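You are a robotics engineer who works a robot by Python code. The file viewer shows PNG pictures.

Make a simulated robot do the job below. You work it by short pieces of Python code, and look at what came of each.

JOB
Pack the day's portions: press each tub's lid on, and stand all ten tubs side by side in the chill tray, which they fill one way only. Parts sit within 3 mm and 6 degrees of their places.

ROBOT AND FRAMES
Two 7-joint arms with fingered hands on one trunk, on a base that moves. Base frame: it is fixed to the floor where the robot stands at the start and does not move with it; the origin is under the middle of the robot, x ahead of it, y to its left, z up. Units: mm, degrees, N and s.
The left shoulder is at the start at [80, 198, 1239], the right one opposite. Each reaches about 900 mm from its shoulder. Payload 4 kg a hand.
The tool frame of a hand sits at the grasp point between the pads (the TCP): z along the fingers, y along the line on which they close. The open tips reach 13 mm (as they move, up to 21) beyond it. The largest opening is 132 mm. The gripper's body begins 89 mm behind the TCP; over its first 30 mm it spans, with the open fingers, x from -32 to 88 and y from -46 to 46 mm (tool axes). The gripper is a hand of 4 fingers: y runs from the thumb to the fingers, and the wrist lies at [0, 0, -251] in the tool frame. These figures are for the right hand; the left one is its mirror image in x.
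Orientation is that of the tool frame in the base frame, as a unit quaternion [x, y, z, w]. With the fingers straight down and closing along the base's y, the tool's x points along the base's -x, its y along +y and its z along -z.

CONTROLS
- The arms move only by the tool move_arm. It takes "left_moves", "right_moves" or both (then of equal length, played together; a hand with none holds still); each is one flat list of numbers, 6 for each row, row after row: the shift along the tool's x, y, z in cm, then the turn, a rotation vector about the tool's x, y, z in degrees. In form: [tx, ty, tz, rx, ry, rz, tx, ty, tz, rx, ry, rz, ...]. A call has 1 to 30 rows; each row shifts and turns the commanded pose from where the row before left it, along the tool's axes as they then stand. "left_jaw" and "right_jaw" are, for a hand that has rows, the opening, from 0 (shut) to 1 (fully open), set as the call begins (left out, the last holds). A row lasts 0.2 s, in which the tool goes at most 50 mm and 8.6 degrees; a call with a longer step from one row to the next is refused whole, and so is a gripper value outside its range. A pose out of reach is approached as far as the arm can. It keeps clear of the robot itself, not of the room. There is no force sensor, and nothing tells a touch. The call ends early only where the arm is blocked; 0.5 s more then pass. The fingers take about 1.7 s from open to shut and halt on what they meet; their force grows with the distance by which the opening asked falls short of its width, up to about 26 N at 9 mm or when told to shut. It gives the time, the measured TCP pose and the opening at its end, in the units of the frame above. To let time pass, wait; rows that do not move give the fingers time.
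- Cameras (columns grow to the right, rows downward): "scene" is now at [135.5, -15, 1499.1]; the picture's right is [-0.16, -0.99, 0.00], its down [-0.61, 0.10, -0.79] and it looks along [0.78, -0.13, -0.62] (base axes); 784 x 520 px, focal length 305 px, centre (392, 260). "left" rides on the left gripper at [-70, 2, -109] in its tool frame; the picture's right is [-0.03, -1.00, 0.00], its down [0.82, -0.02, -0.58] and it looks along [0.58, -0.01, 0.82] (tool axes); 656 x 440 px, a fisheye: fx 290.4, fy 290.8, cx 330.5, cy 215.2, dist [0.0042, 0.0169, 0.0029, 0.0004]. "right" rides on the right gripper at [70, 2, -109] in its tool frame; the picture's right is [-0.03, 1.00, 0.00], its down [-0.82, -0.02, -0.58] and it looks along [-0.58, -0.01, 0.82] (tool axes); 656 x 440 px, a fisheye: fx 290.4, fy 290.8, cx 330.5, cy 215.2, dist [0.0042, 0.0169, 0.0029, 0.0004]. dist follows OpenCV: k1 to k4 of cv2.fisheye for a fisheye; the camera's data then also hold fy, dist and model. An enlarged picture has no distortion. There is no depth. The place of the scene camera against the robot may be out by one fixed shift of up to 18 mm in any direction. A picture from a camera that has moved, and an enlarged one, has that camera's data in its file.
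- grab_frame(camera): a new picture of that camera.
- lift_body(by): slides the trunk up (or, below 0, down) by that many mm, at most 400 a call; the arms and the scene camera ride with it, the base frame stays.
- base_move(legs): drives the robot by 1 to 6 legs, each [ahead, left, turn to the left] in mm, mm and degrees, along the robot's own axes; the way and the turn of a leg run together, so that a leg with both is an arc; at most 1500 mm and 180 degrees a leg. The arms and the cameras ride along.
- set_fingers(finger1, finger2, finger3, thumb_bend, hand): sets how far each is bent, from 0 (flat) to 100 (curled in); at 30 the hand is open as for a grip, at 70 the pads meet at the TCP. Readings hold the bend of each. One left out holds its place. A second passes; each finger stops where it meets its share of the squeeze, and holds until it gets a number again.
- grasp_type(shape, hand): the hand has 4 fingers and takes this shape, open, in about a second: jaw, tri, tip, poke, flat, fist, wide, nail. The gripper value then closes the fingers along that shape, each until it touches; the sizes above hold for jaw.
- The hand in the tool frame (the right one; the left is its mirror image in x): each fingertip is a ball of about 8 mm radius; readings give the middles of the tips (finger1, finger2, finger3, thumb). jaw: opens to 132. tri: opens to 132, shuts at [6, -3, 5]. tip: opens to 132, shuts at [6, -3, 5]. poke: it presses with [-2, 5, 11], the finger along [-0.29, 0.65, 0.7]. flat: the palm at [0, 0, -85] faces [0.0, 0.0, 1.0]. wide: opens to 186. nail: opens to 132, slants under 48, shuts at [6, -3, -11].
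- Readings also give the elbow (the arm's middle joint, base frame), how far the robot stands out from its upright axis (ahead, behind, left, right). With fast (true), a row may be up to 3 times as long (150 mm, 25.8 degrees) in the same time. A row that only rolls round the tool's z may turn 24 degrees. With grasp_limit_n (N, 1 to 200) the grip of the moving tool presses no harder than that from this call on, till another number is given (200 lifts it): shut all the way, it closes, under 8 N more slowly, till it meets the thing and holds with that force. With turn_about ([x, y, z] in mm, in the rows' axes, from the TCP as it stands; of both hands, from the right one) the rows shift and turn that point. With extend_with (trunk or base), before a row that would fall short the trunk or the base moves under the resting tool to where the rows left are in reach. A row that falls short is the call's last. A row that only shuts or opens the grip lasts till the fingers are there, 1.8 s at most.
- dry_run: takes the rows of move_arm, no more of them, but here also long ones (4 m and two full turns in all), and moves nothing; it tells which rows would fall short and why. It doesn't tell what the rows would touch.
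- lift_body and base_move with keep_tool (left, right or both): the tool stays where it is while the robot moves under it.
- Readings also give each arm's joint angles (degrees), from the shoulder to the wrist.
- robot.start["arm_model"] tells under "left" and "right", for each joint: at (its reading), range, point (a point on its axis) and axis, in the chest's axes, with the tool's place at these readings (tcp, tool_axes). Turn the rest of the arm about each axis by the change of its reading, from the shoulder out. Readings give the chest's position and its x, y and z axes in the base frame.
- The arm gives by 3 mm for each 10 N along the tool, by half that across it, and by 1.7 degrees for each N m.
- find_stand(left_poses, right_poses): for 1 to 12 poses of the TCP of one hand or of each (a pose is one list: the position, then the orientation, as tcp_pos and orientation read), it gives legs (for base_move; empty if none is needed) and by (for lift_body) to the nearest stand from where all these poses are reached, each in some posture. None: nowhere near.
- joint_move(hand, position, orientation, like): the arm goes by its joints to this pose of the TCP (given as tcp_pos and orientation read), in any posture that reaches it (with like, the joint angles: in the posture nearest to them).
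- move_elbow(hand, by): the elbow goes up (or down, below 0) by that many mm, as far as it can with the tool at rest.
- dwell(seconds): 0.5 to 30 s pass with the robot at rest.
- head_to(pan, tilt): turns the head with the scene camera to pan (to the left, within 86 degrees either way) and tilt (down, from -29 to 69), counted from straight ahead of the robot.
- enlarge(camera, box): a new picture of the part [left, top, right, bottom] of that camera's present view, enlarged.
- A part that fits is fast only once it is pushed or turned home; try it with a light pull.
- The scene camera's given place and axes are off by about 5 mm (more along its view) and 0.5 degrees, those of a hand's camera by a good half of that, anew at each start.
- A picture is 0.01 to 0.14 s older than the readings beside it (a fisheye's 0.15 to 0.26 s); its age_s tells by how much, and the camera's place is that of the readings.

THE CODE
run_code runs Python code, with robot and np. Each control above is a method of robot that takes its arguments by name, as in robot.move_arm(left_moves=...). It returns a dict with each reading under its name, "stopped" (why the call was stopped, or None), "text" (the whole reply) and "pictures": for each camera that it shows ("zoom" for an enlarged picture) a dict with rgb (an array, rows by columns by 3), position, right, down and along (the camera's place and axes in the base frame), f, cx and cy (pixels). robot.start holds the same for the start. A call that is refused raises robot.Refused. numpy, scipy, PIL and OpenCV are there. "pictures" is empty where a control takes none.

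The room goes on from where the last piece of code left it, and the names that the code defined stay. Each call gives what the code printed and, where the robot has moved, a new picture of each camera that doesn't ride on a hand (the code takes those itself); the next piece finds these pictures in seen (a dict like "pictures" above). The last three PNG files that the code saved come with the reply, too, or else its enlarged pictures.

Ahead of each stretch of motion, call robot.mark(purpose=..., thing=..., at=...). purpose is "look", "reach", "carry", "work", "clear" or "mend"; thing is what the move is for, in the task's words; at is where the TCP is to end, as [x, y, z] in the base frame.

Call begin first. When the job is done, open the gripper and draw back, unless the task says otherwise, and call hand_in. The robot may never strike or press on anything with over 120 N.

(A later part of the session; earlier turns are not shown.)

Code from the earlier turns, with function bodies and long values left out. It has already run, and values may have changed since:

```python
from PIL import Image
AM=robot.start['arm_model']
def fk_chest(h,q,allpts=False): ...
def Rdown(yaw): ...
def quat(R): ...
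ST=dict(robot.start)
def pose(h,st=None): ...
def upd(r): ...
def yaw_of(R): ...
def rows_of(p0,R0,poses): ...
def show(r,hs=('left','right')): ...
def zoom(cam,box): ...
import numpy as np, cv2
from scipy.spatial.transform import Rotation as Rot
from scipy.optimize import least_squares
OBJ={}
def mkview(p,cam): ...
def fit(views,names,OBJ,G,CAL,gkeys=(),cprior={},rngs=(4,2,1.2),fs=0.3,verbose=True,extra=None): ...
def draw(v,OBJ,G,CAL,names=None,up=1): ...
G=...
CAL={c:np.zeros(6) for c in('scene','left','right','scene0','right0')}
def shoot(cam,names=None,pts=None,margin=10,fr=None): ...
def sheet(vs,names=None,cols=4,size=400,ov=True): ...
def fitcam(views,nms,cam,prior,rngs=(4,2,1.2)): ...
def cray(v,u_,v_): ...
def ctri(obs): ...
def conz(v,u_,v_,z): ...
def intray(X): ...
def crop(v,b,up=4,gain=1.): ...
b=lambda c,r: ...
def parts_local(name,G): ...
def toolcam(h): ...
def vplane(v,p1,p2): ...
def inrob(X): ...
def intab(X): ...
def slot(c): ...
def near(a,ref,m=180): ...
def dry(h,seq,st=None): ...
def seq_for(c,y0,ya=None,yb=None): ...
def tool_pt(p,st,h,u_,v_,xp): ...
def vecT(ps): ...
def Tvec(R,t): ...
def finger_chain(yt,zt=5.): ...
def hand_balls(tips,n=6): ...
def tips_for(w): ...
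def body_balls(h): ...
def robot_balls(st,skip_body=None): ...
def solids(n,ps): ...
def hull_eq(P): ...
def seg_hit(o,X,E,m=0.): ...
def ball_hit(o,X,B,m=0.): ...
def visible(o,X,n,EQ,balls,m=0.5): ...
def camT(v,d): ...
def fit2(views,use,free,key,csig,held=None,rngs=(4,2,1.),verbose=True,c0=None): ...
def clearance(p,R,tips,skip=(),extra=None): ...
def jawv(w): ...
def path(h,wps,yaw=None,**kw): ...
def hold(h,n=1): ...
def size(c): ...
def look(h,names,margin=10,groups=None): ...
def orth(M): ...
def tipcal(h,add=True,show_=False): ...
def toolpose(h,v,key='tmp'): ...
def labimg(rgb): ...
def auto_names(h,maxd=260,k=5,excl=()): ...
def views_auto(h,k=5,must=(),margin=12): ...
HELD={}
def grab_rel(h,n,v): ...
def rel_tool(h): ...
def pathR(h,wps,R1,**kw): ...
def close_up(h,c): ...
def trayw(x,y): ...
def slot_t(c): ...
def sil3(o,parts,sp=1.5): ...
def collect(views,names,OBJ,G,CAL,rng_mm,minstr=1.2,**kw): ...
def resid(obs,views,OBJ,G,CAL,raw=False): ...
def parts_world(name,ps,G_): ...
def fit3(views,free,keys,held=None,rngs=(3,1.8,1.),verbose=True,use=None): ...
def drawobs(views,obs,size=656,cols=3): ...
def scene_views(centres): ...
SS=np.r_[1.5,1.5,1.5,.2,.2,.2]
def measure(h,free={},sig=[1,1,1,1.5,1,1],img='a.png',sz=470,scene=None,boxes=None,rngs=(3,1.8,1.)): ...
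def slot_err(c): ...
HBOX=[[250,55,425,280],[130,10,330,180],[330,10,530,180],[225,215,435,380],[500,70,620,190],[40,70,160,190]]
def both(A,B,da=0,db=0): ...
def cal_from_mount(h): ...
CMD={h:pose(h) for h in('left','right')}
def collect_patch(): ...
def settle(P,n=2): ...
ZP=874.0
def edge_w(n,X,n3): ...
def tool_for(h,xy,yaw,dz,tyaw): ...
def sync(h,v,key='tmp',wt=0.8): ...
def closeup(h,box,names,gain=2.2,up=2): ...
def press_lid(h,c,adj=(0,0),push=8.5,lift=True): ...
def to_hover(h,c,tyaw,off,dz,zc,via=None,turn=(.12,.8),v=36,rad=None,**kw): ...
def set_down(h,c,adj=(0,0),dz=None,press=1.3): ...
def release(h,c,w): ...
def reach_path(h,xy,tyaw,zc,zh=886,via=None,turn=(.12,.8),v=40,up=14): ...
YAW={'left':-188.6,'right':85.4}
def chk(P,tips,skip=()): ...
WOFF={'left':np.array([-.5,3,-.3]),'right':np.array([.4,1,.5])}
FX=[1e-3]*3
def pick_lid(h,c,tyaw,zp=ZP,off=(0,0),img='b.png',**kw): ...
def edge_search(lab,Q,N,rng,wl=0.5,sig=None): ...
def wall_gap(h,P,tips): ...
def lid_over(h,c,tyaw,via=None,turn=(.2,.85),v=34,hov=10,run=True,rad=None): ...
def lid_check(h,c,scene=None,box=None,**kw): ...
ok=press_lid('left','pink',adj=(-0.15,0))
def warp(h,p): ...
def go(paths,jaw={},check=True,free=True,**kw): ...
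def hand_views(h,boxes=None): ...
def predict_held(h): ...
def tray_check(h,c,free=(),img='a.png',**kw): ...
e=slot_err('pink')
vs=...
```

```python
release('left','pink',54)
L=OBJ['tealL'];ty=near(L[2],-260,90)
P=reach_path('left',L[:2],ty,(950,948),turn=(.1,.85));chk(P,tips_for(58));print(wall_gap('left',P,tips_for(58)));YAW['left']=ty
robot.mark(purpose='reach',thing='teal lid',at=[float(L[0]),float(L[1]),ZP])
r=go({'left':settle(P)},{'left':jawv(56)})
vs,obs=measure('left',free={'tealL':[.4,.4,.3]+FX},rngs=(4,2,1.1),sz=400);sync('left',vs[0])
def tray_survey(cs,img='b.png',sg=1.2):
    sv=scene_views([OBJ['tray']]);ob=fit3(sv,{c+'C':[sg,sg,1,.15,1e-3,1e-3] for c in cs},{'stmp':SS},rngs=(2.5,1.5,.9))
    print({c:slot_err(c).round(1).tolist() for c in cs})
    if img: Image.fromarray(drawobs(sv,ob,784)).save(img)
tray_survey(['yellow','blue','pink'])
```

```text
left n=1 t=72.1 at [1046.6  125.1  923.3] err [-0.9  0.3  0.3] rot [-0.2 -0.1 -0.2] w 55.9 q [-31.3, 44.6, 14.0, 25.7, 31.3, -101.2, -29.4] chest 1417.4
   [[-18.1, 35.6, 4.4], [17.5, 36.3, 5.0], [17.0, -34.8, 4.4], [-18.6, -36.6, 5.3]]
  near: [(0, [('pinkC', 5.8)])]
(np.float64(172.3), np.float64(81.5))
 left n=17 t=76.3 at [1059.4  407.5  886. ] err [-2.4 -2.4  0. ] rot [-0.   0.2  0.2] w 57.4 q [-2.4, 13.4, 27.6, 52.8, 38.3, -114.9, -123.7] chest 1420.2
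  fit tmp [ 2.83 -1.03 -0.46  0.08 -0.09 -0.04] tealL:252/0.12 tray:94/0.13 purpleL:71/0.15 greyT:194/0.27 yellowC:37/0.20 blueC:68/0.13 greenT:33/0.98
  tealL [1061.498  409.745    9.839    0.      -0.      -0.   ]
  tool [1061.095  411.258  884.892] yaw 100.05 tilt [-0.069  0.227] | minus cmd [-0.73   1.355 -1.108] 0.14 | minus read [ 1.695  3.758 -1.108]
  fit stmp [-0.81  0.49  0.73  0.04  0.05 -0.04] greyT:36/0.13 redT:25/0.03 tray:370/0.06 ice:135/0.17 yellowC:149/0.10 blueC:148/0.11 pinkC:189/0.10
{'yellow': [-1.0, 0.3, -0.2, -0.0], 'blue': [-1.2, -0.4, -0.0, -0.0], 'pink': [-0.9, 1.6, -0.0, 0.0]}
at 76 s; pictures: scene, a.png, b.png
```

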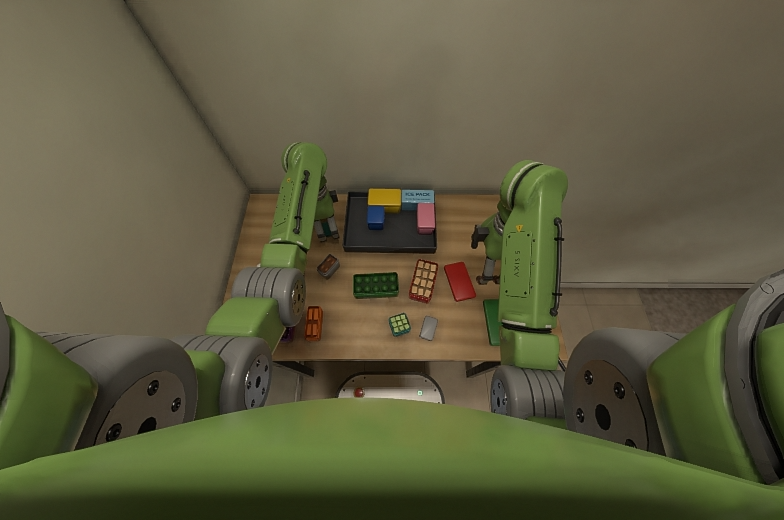

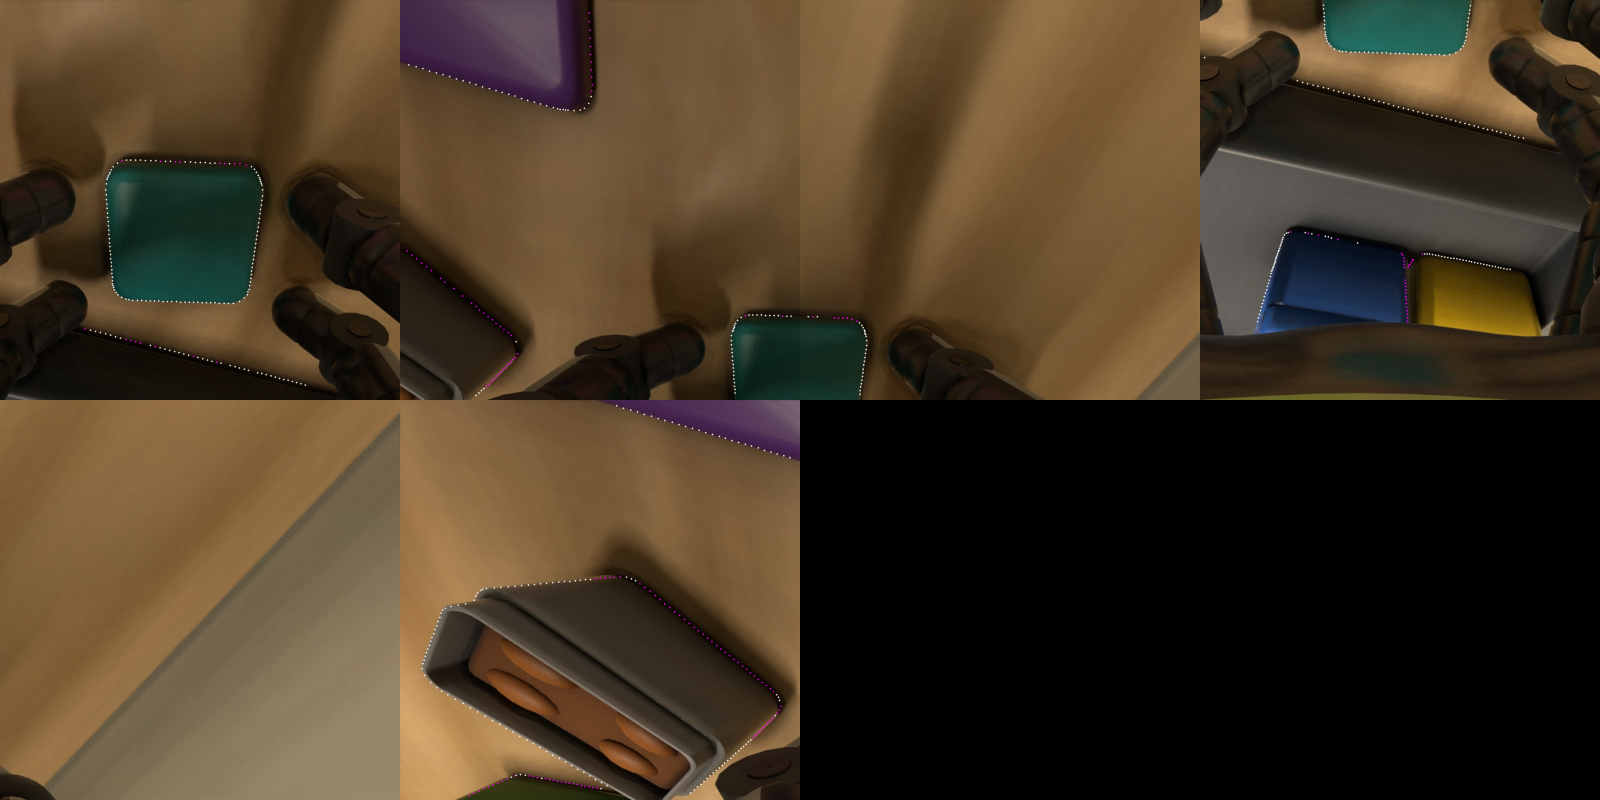

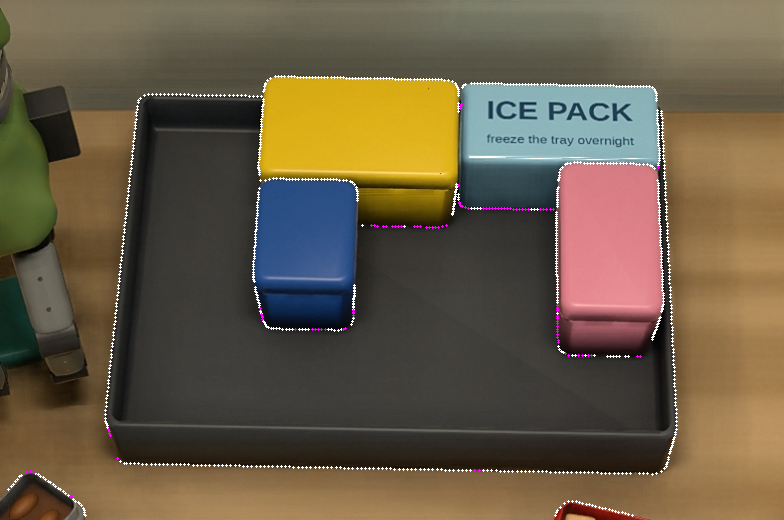

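```python
WOFF['left']=np.array([.6,2.4,-.8])
vs=pick_lid('left','teal',100,zp=873.7,img='c.png')
P=lid_over('left','teal',-257,run=False)
print([tuple(np.round(a).astype(int).tolist()) for a,b in P])
print(robot.dry_run(left_moves=rows_of(*CMD['left'],P))['text'][:300])
```

```text
left n=3 t=77.4 at [1060.2  403.5  874.6] err [-1.3 -6.2  0.9] rot [-0.2 -0.4 -0.2] w 57.4 q [-2.6, 13.9, 25.9, 52.4, 36.7, -112.0, -125.4] chest 1420.2
 left n=2 t=78.7 at [1060.3  403.5  874.7] err [-1.2 -6.2  1. ] rot [-0.2 -0.3 -0.2] w 40.9 q [-2.6, 14.0, 25.9, 52.3, 36.7, -112.0, -125.4] chest 1420.2
   [[-17.0, 29.4, 4.9], [17.7, 29.6, 5.4], [18.2, -26.8, 4.9], [-19.0, -26.8, 5.0]]
  fit tmp [-0.04 -0.22 -0.57 -0.11 -0.1  -0.14] tealL:166/0.23 tray:76/0.18 purpleL:55/0.18 greyT:149/0.30 yellowC:33/0.16 blueC:47/0.15 greenT:16/0.26
  tealL [1060.     409.465   10.791    0.429   -0.032   -0.022]
  in tool tealL [-1.752  0.971 14.868] x axis [-0.02  -1.    -0.003] z axis [ 0.007  0.003 -1.   ]
   tool-cmd [-0.232 -1.722  0.686]
  near: []
  walls (np.float64(172.5), np.float64(88.4)) 14
[(1061, 410, 891), (1061, 409, 923), (1038, 396, 938), (1011, 380, 938), (983, 364, 938), (955, 348, 937), (927, 332, 937), (900, 316, 937), (872, 299, 937), (844, 283, 937), (817, 267, 936), (789, 251, 936), (761, 235, 936), (754, 231, 926)]
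every row is in reach
left fingertips at the last pose, as now bent (base frame): [[721.0, 238.0, 921.0], [728.0, 203.0, 921.0], [783.0, 214.0, 921.0], [776.0, 251.0, 921.0]]
at 79 s; pictures: scene, c.png
```

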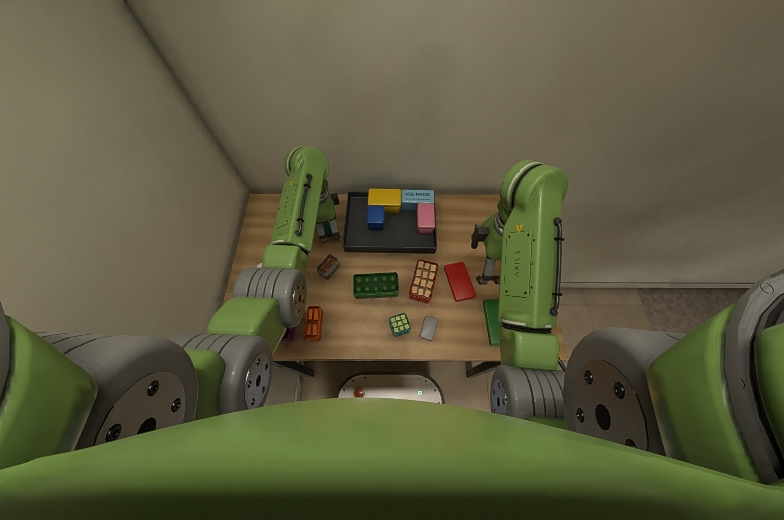

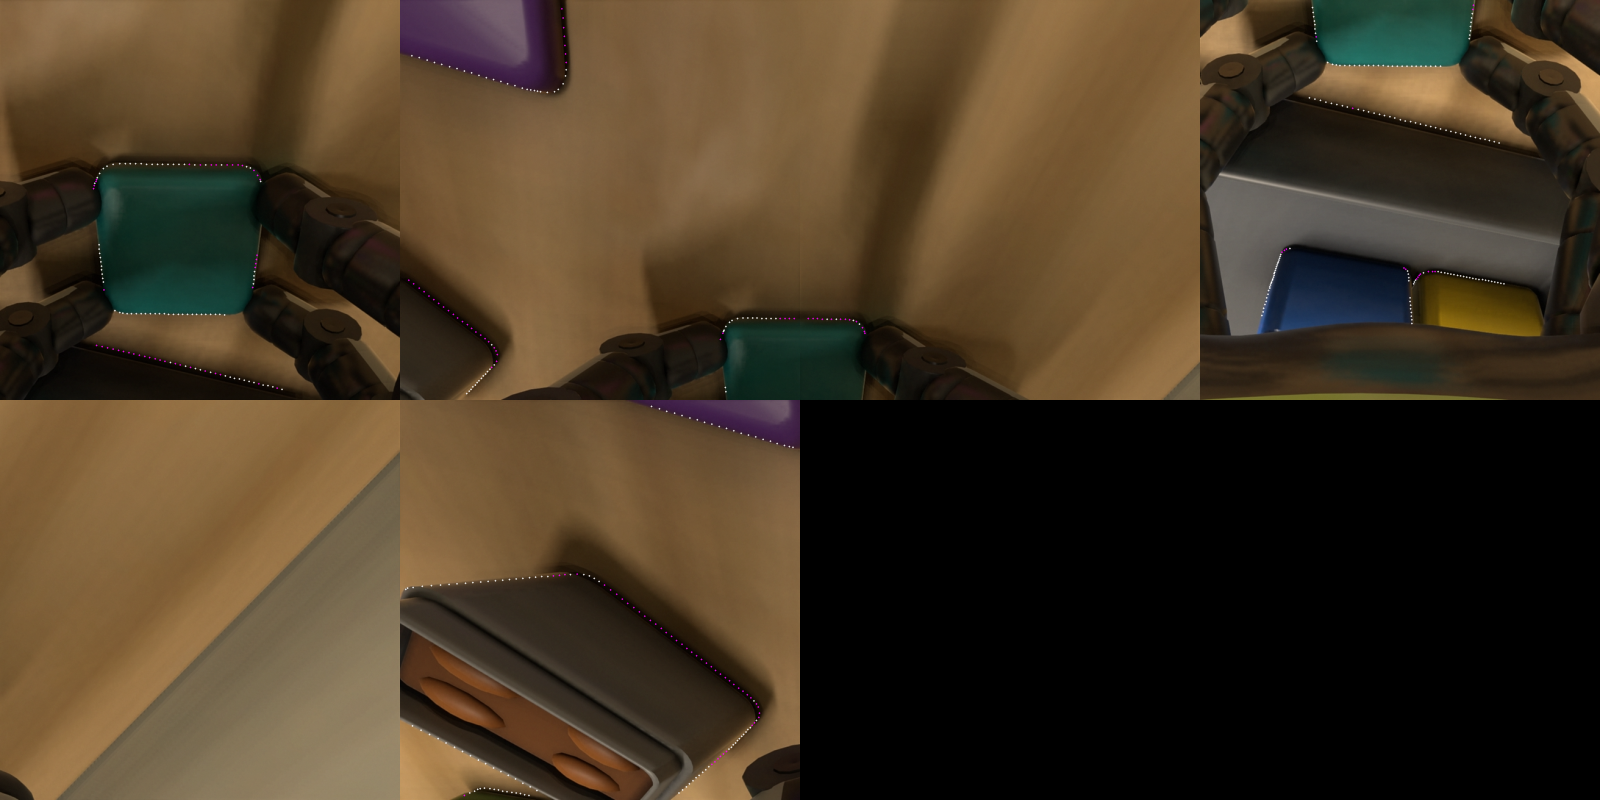

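```python
lid_over('left','teal',-257)
lid_check('left','teal',scene=[OBJ['tealT'][:2]+[20,-40]],box=[260,75,390,205])
```

```text
near: []
  walls (np.float64(172.5), np.float64(88.4)) 14
 left n=16 t=82.0 at [753.7 227.8 925.7] err [-0.6 -3.1 -0.3] rot [-0.  -0.6 -0.3] w 40.9 q [-49.9, -36.9, 58.9, 81.1, 46.0, -129.1, -66.4] chest 1419.8
   [[-17.0, 29.4, 4.9], [17.7, 29.6, 5.4], [18.2, -26.8, 4.9], [-19.0, -26.8, 5.0]]
  fit tmp [0.58 0.36 0.28 0.33 0.13 0.17] tealL:137/0.06 greyL:120/0.04 greenT:268/0.13 tealT:160/0.24 redT:85/0.12 redL:107/0.24 greenL:107/0.22 tray:69/0.16 blueC:17/1.10
  fit stmp [-0.23 -0.02 -0.23  0.01 -0.    0.05] redL:104/0.07 greyL:67/0.05
  tealT [753.051 232.852  13.049  -0.     -0.      0.   ]
  tealL [751.962 231.056  12.616  52.914   0.605  -0.526]
  in tool tealL [-1.808  1.102 14.379] x axis [-0.018 -1.    -0.003] z axis [ 0.007  0.003 -1.   ]
  tool [753.297 229.46  926.376] yaw 101.59 tilt [ 0.018 -0.543] | minus cmd [-0.954 -1.475  0.33 ] -0.35 | minus read [-0.403  1.66   0.676]
lid-tub [-1.09  -1.796] -0.43271785714056676
at 82 s; pictures: scene, a.png, b.png
```

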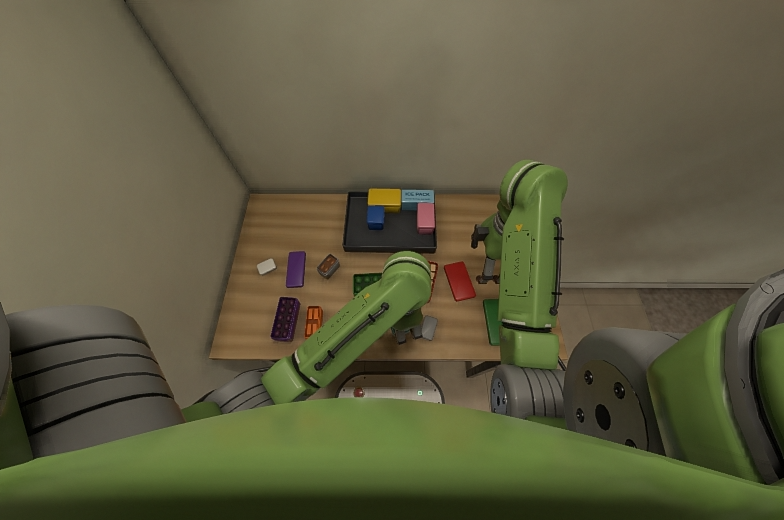

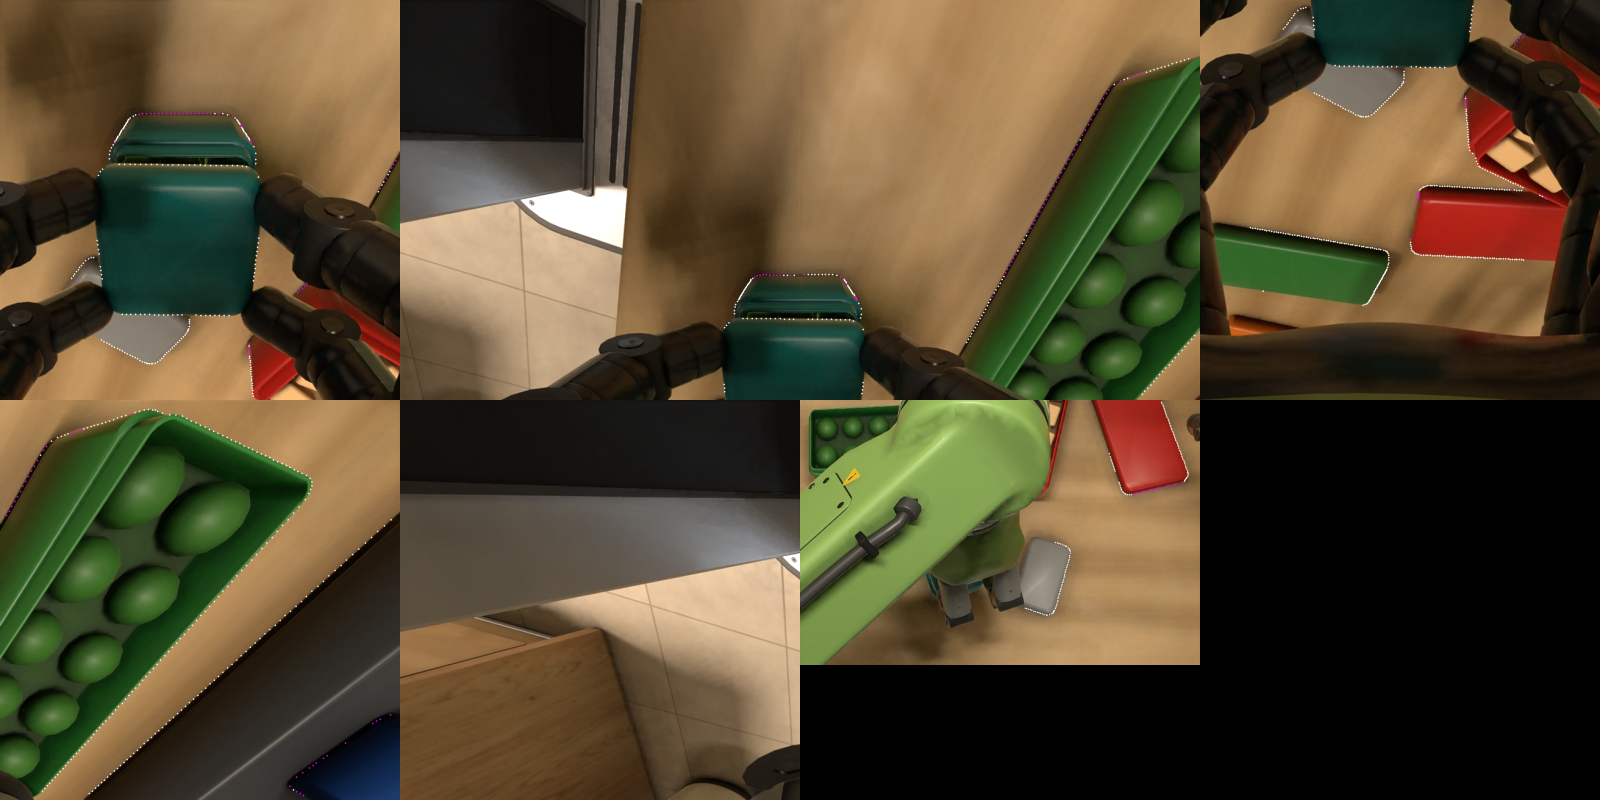

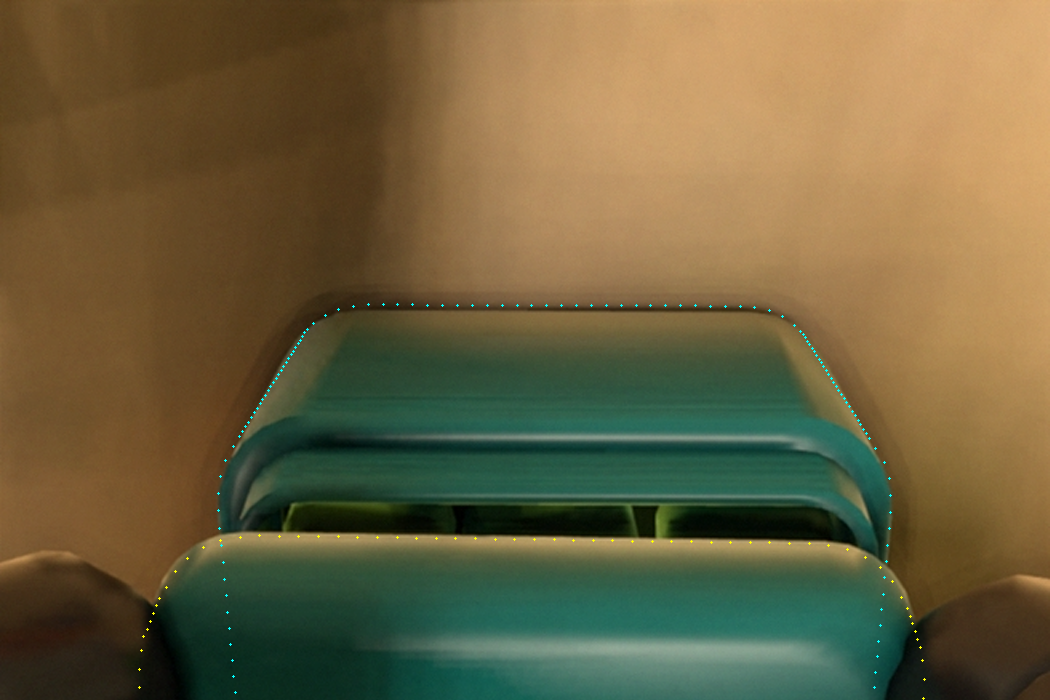

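```python
ok=press_lid('left','teal',adj=(0.1,-0.35))
if ok:
    close_up('left','teal');vs,obs=measure('left',sig=[.7,.7,.7,1,.4,.4],rngs=(4,2,1.1),img=None);sync('left',vs[0])
    Image.fromarray(closeup('left',[260,75,390,205],['tealC'],gain=1.8,up=1.4)[100:600]).save('b.png')
```

```text
left n=5 t=83.4 at [754.5 229.4 906.7] err [-0.1 -1.6  0.3] rot [0.1 0.2 0.2] w 41.0 q [-49.2, -35.3, 55.7, 80.8, 44.8, -126.6, -68.2] chest 1417.0
  short of seat by 1.0 [[-17.0, 29.4, 4.9], [17.7, 29.6, 5.4], [18.2, -26.8, 4.9], [-19.0, -26.8, 5.0]]
 left n=3 t=84.1 at [755.2 227.6 906.1] err [ 0.6 -3.4  7.2] rot [-0.1 -0.1  0.2] w 41.2 q [-49.1, -34.9, 55.2, 80.8, 44.3, -125.8, -68.7] chest 1417.2
  pressed, gave by 7.9 [[-17.0, 29.4, 4.9], [17.7, 29.6, 5.4], [18.2, -26.8, 4.9], [-19.0, -26.8, 5.0]]
 left n=5 t=85.4 at [753.9 228.6 926.1] err [-0.7 -2.4 -0.3] rot [ 0.1  0.1 -0. ] w 41.2 q [-49.1, -37.1, 59.3, 81.4, 47.3, -130.5, -65.7] chest 1417.3
[[-17.0, 29.4, 4.9], [17.7, 29.6, 5.4], [18.2, -26.8, 4.9], [-19.0, -26.8, 5.0]]
  fit tmp [-0.23 -0.16  0.1   0.04 -0.1   0.08] greyL:128/0.06 greenT:260/0.20 redT:88/0.12 tealC:224/0.12 redL:104/0.15 greenL:162/0.08 tray:66/0.06
  tealC [752.191 234.589  12.903  19.079   0.499   0.167]
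  in tool tealC [-2.627  1.007 47.339] x axis [-0.016 -1.    -0.004] z axis [ 0.009  0.004 -1.   ]
  tool [753.971 232.266 925.49 ] yaw 101.98 tilt [0.049 0.132] | minus cmd [-0.642  1.266 -0.867] -0.04 | minus read [ 0.071  3.666 -0.61 ]
at 85 s; pictures: scene, b.png
```

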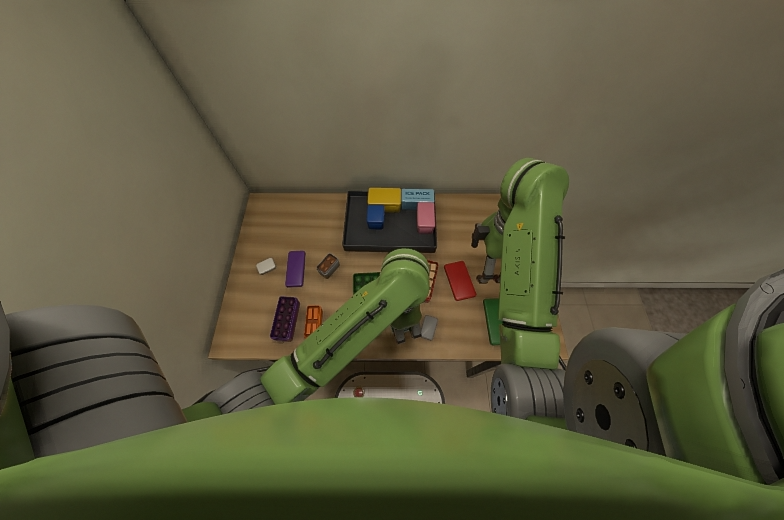

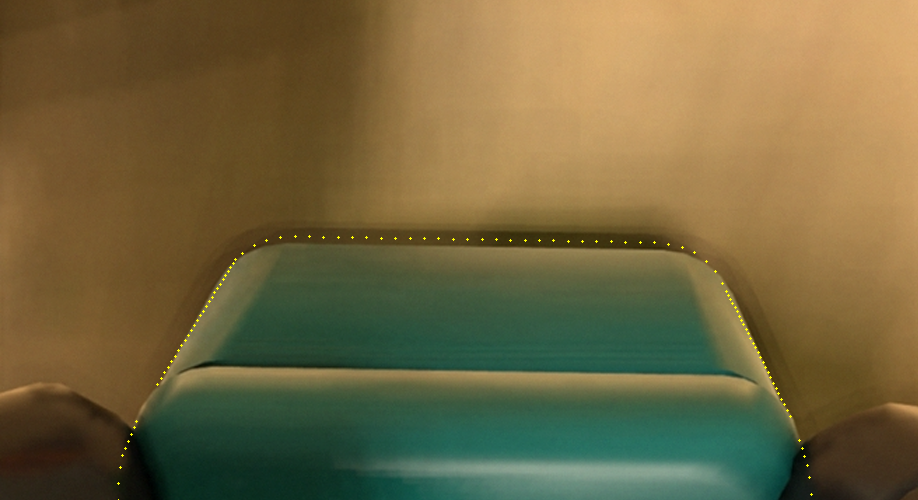

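```python
r=to_hover('left','teal',-277,[-1.5,0.5],66,72,v=38);YAW['left']=-277
vs=tray_check('left','teal');sync('left',vs[0])
Image.fromarray(closeup('left',[230,70,430,270],['tealC','yellowC','pinkC','ice'],gain=1.8,up=1.4)).save('b.png')
```

```text
path [(754, 232, 946), (767, 230, 977), (803, 222, 978), (839, 215, 978), (875, 208, 978), (911, 200, 978), (948, 193, 978), (984, 185, 978), (1020, 178, 978), (1056, 171, 978), (1069, 168, 972)]
 left n=13 t=89.2 at [1070.2  168.   971.5] err [ 0.9  0.  -0.9] rot [0.1 0.1 0. ] w 41.2 q [-26.4, 38.7, 22.3, 32.8, 38.2, -115.0, -117.4] chest 1422.1
  fit tmp [ 0.88 -0.53 -1.16  0.08 -0.03  0.08] ice:43/0.04 yellowC:221/0.09 pinkC:96/0.28 tealC:181/0.14 greenT:117/0.19 redT:228/0.24 tray:94/0.13 blueC:33/0.60 whiteT:45/0.52 greyL:83/0.09
  fit stmp [-0.57  0.24  0.18  0.02  0.03 -0.08] redT:22/0.03 tray:188/0.12 ice:44/0.12 pinkC:126/0.10 tealC:22/0.44
  tealC [1070.39   172.808   -6.828   66.254    0.522   -0.081]
  in tool tealC [-2.61   0.92  47.335] x axis [-0.017 -1.    -0.006] z axis [ 0.011  0.005 -1.   ]
teal lid error [ 0.17  2.77  0.05 48.45] {}
  tool [1071.203  170.156  972.666] yaw 82.21 tilt [0.055 0.122] | minus cmd [1.95  2.173 0.247] 0.01 | minus read [1.003 2.156 1.166]
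at 89 s; pictures: scene, a.png, b.png
```

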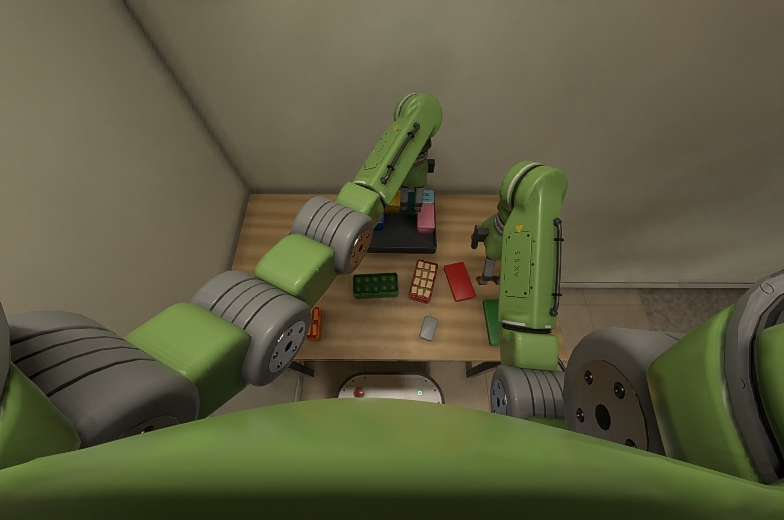

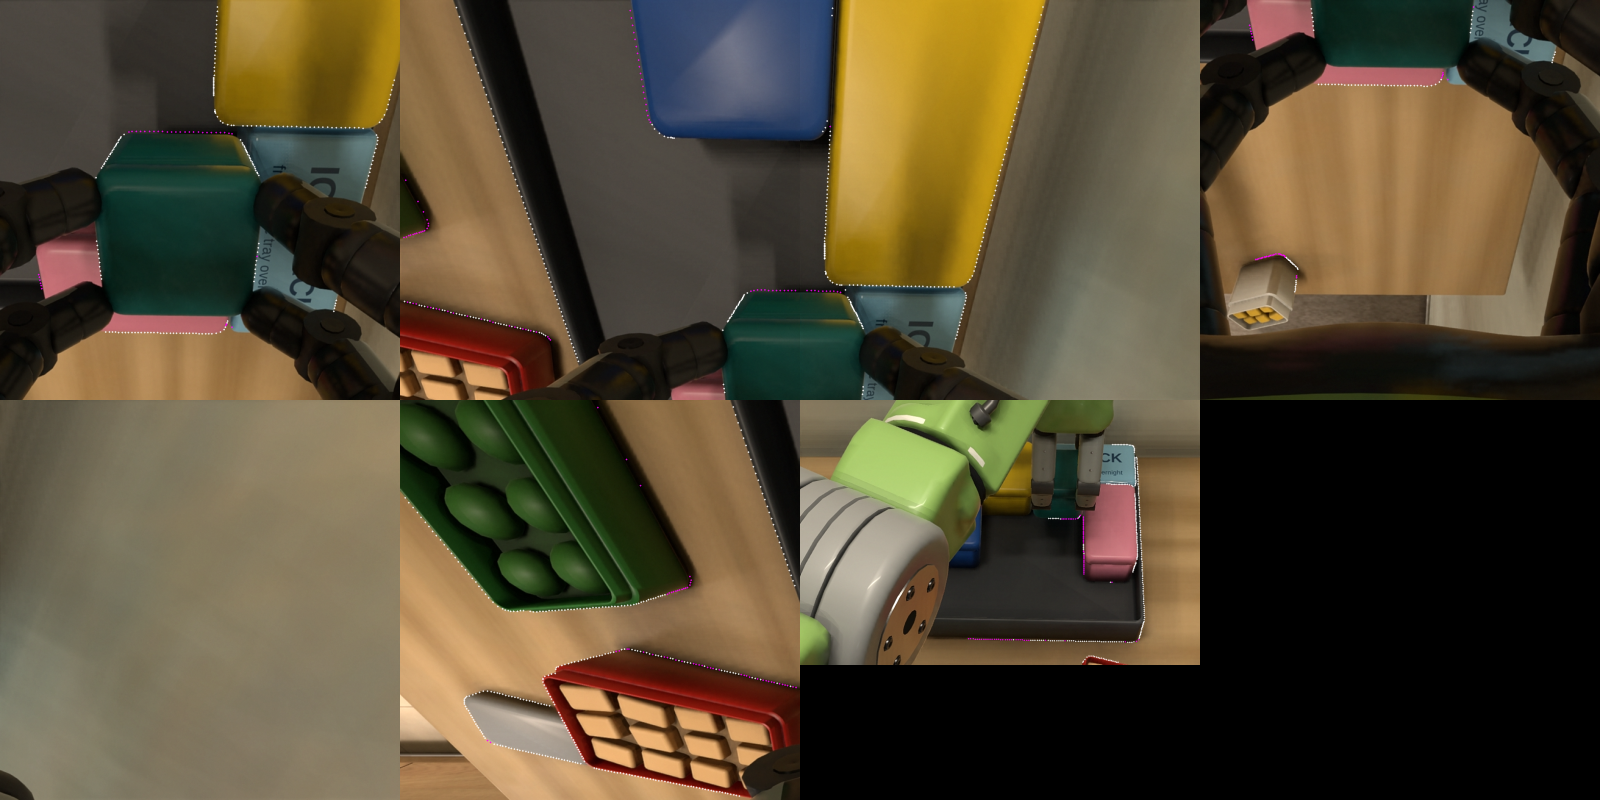

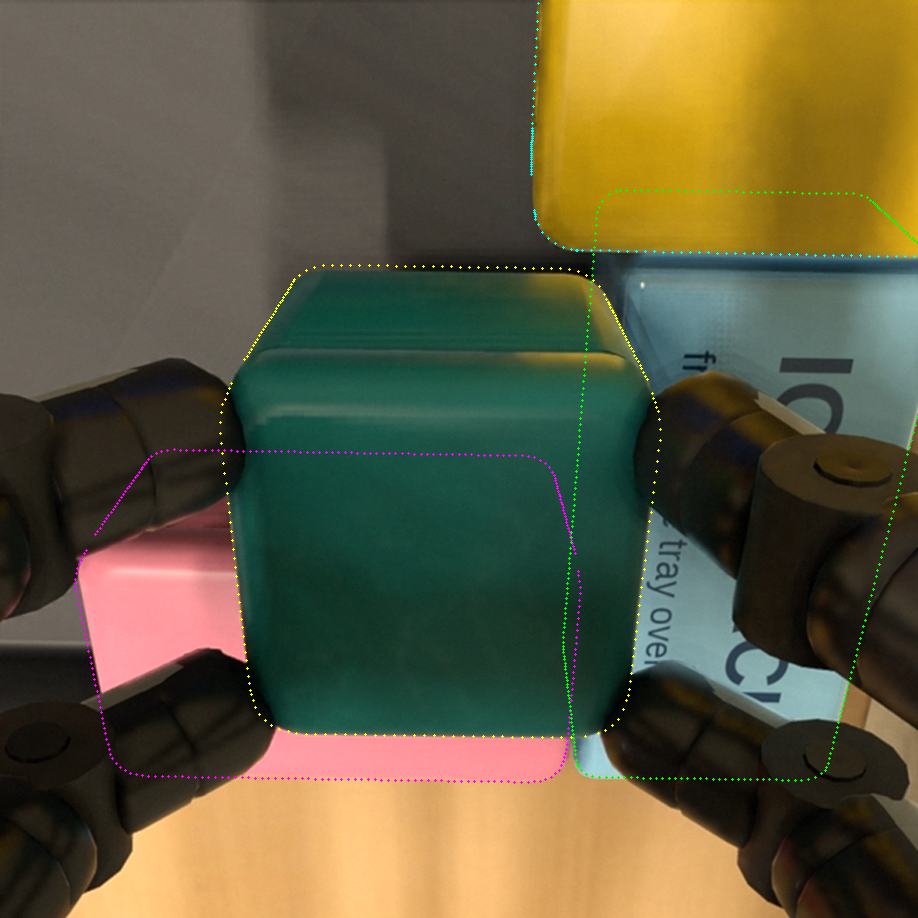

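```python
def insert(h,c,adj,dz,step=11):
    p,R=CMD[h];p2,R1=tool_for(h,trayw(*(slot_t(c)+adj)),slot(c)[2],dz,yaw_of(R));d=p[2]-p2[2]
    n=int(np.ceil((d-2)/step));zs=[d-2]+list(np.linspace(d-2,3,n+1)[1:])+[0]
    return go({h:settle([(p2+[0,0,z],R1) for z in zs])})
r=insert('left','teal',(-0.2,0.4),28)
vs=tray_check('left','teal',['pink']);print(toolpose('left',vs[0])[0]-CMD['left'][0],r['left_fingertips'])
```

```text
left n=8 t=90.9 at [1068.8  164.8  935. ] err [-1.7 -3.   0.6] rot [-0.1  0.1  0. ] w 41.2 q [-26.7, 42.3, 14.9, 30.3, 33.7, -105.9, -121.7] chest 1422.2
  fit tmp [ 1.32  0.52 -1.76  0.07 -0.02  0.06] ice:47/0.21 yellowC:214/0.05 pinkC:120/0.16 tealC:196/0.11 redT:175/0.17 tray:100/0.05 blueC:19/0.78 whiteT:21/0.96 greyL:36/0.07 greenT:72/0.18
  fit stmp [-0.93  0.13 -0.22  0.01  0.05 -0.09] redT:22/0.05 tray:185/0.15 ice:36/0.09 pinkC:102/0.20
  pinkC [1045.701  124.659  173.033   17.671    0.      -0.   ]
  tealC [1069.542  169.476   -6.678   28.104    0.597    0.121]
  in tool tealC [-2.581  1.013 47.403] x axis [-0.019 -1.    -0.003] z axis [ 0.012  0.003 -1.   ]
teal lid error [-0.13 -0.68  0.2  10.3 ] {'pink': [-0.5, 0.4, -0.1, -0.1]}
[ 0.001 -0.989  0.168] [[-17.0, 29.4, 4.9], [17.7, 29.6, 5.4], [18.2, -26.8, 4.9], [-19.0, -26.8, 5.0]]
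at 91 s; pictures: scene, a.png
```

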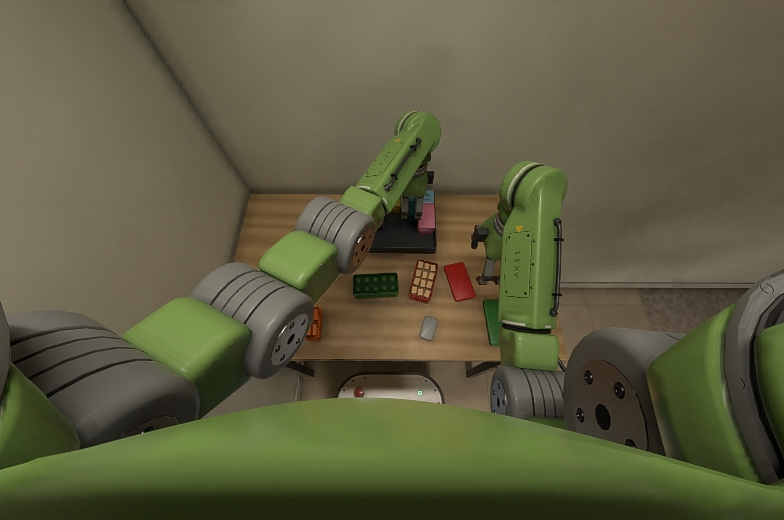

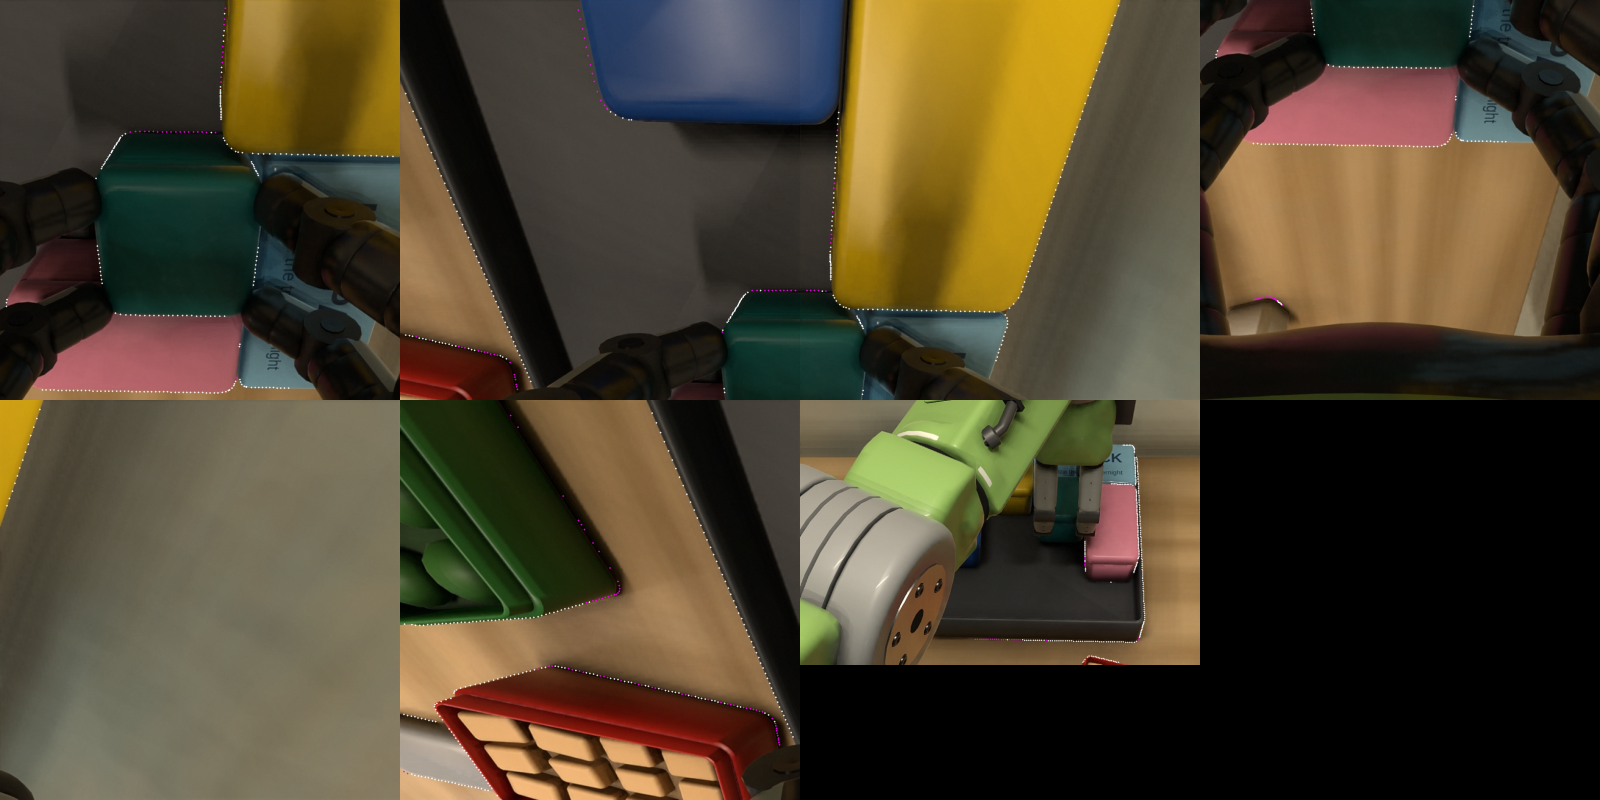

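```python
release('left','teal',53)
p,R=CMD['left'];r=go({'left':settle([(p+[0,0,6],R),(p+[0,0,20],R)],1)})
vs,obs=measure('left',free={'tealC':[1.5,1.5,1.5,1.5,.5,.5]},rngs=(4,2,1.1),sz=400);sync('left',vs[0]);print(slot_err('teal'))
def to_chest(p,R):
    c=np.array(ST['chest position']);A=np.array(ST['chest axes']);return A@(np.array(p)-c),orth(A)@R
def ik_j2(h,p,R,j2,q0):
    pc,Rc=to_chest(p,R);m=AM[h];lo=np.array(m['range'])[:,0]+1;hi=np.array(m['range'])[:,1]-1
    def f(q):
        pp,RR=fk_chest(h,q);return np.r_[pp-pc,Rot.from_matrix(RR@Rc.T).as_rotvec()*300,(q[1]-j2)*.5]
    s=least_squares(f,np.clip(q0,lo+.1,hi-.1),bounds=(lo,hi));return s.x,np.linalg.norm(s.fun[:6])
def fk_world(h,q):
    p,R=fk_chest(h,q);c=np.array(ST['chest position']);A=np.array(ST['chest axes']);return A.T@p+c,A.T@R
GL=OBJ['greenL'];q0=np.array(ST['right_joint angles']);print(fk_world('right',q0)[0],pose('right')[0])
qg,e=ik_j2('right',np.r_[GL[:2],915],Rdown(GL[2]+90),-27,np.array([21,-27,20,110,130,130,-70.]));print(qg,e)
for t_ in np.linspace(0,1,6):
    p,R=fk_world('right',q0+(qg-q0)*t_);print(p.round(),round(yaw_of(R)),R[:,2].round(2))
```

```text
left n=1 t=92.3 at [1068.9  164.8  935.3] err [-1.6 -3.   0.9] rot [-0.1  0.2  0. ] w 55.4 q [-26.7, 42.3, 14.9, 30.3, 33.8, -106.0, -121.7] chest 1422.2
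   [[-17.0, 34.8, 4.1], [17.9, 36.6, 5.1], [18.0, -36.1, 5.4], [-18.9, -35.3, 5.6]]
 left n=3 t=93.3 at [1069.4  165.6  954.2] err [-1.1 -2.2 -0.2] rot [0.1 0.1 0. ] w 55.0 q [-26.7, 40.1, 19.1, 31.7, 36.0, -110.7, -119.3] chest 1422.1
  fit tmp [ 1.3  -0.3  -1.38  0.06  0.02  0.13] ice:62/0.14 yellowC:201/0.05 pinkC:138/0.17 tealC:223/0.18 redT:199/0.20 tray:99/0.06 blueC:22/0.78 whiteT:33/0.28 greyL:76/0.08 greenT:84/0.12
  tealC [1070.921  171.945   -6.575   22.068   -0.224    0.003]
  tool [1069.888  167.4    954.443] yaw 82.21 tilt [0.041 0.105] | minus cmd [-0.61  -0.44   0.027] 0.05 | minus read [0.488 1.8   0.243]
[0.815 2.323 0.301 4.268]
[ 845.752   25.145 1010.407] [ 848.1   25.5 1008.7]
[ 20.983 -27.     14.774 121.394 125.612 140.408 -76.908] 2.2404920259914586e-13
[ 846.   25. 1010.] 85 [ 0.    0.01 -1.  ]
[829.  11. 982.] 85 [ 0.    0.01 -1.  ]
[809.  -1. 958.] 86 [ 0.    0.01 -1.  ]
[787. -10. 939.] 86 [ 0.  0. -1.]
[764. -16. 924.] 86 [ 0.  0. -1.]
[740. -20. 915.] 86 [-0. -0. -1.]
at 93 s; pictures: scene, a.png
```

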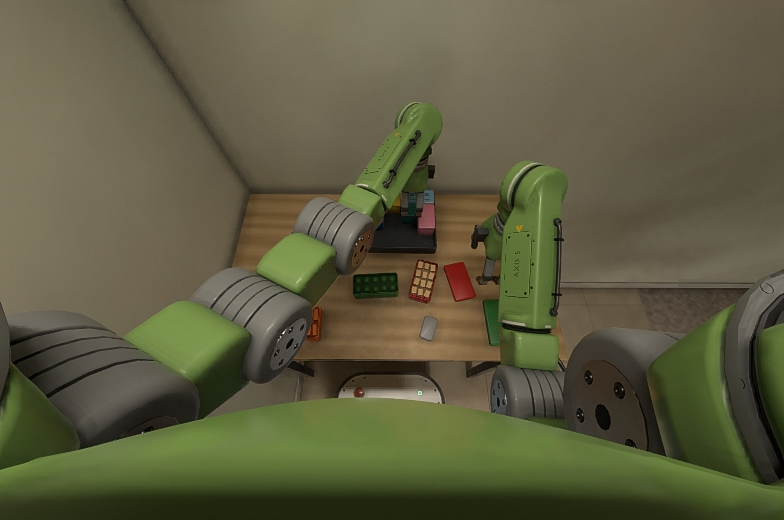

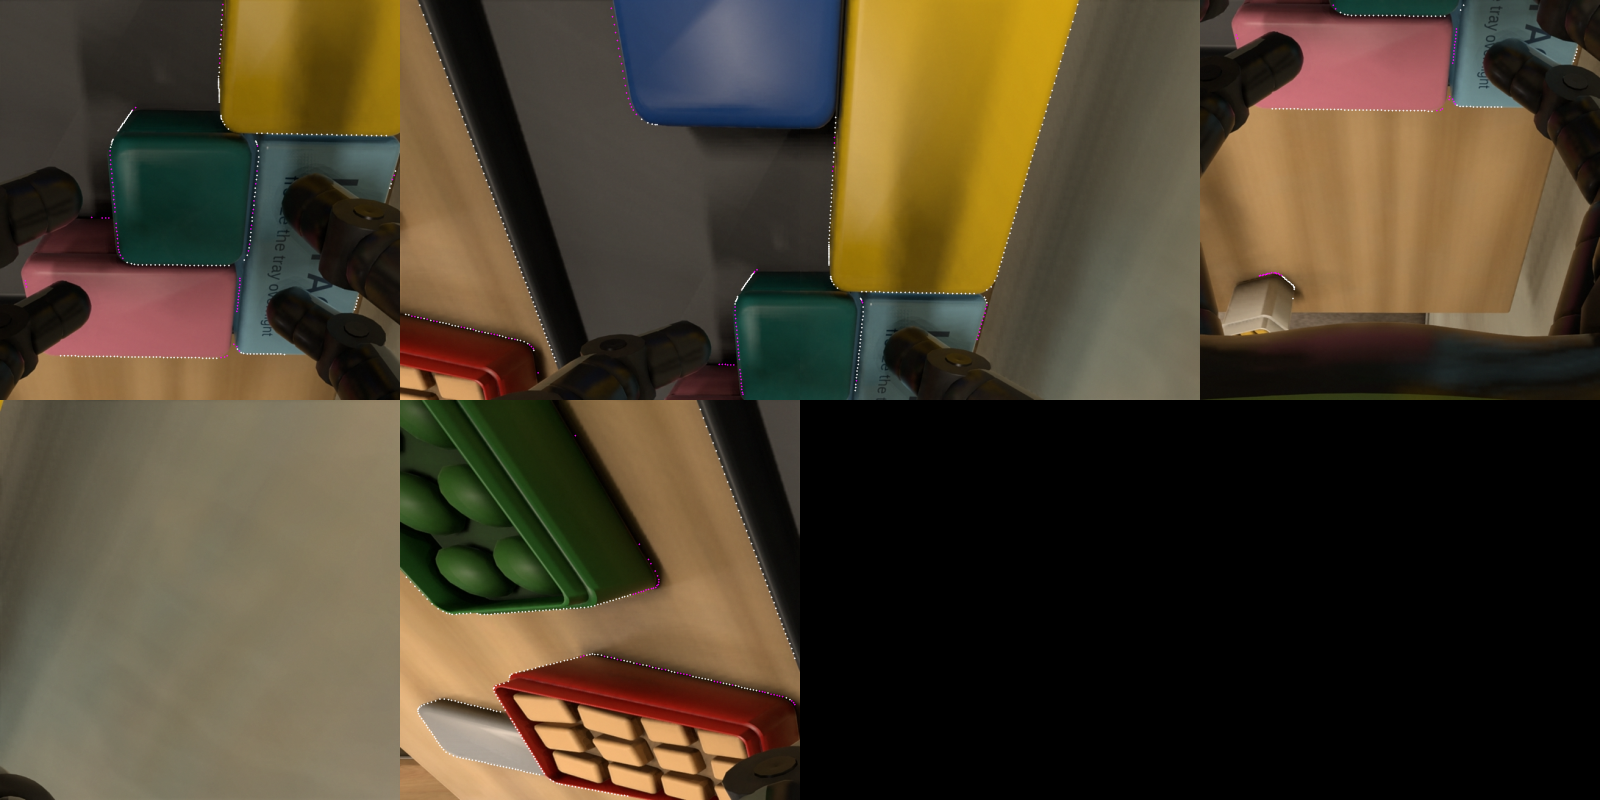

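```python
OBJ['tealC']=np.r_[trayw(*(slot_t('teal')+[-.1,-.7])),-6.7,G['tF'],0,0]
robot.mark(purpose='reach',thing='green lid',at=[float(GL[0]),float(GL[1]),873.])
r=upd(robot.joint_move(hand='right',position=[float(GL[0]),float(GL[1]),915.],orientation=quat(Rdown(GL[2]+90)),like=[float(a) for a in qg]));show(r)
CMD['right']=(pose('right')[0]+WOFF['right'],pose('right')[1]);YAW['right']=85.9
L=OBJ['greyL'];ty=near(L[2],-204)
P=reach_path('left',L[:2],ty,(955,935),turn=(.1,.85),up=0);chk(P,tips_for(46))
print([tuple(np.round(a).astype(int).tolist()) for a,b in P])
for dx in (0,-25):
    print(robot.dry_run(left_moves=rows_of(*CMD['left'],[(a+[dx*i/len(P),0,0],b) for i,(a,b) in enumerate(P)]))['text'][:300])
```

```text
t 94.6 stopped stopped (right hand): the arm was blocked (arm near the robot's body); the commanded pose is now the measured one
  left [1068.6  166.   952.9] yaw 82.21 zax [-0.001  0.002 -1.   ] w 55.0 q [-26.7, 39.8, 19.6, 32.3, 36.6, -112.0, -118.7]
  right [ 858.7   14.8 1020.5] yaw 79.43 zax [ 0.119 -0.021 -0.993] w 67.8 q [6.3, -43.5, 74.4, 85.5, 125.8, 140.6, -55.7]
  base [479.0, 288.3, -5.6] chest [484.1, 285.3, 1415.7]
  near: []
[(1049, 167, 954), (1016, 166, 952), (987, 165, 950), (958, 164, 948), (929, 164, 946), (900, 163, 945), (871, 162, 943), (843, 161, 941), (814, 161, 939), (785, 160, 938), (756, 159, 935), (741, 159, 903), (741, 159, 886)]
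every row is in reach
left fingertips at the last pose, as now bent (base frame): [[710.0, 131.0, 880.0], [743.0, 116.0, 880.0], [772.0, 181.0, 880.0], [737.0, 195.0, 880.0]]
every row is in reach
left fingertips at the last pose, as now bent (base frame): [[687.0, 131.0, 880.0], [720.0, 116.0, 880.0], [748.0, 181.0, 879.0], [714.0, 195.0, 879.0]]
at 95 s; pictures: scene
```

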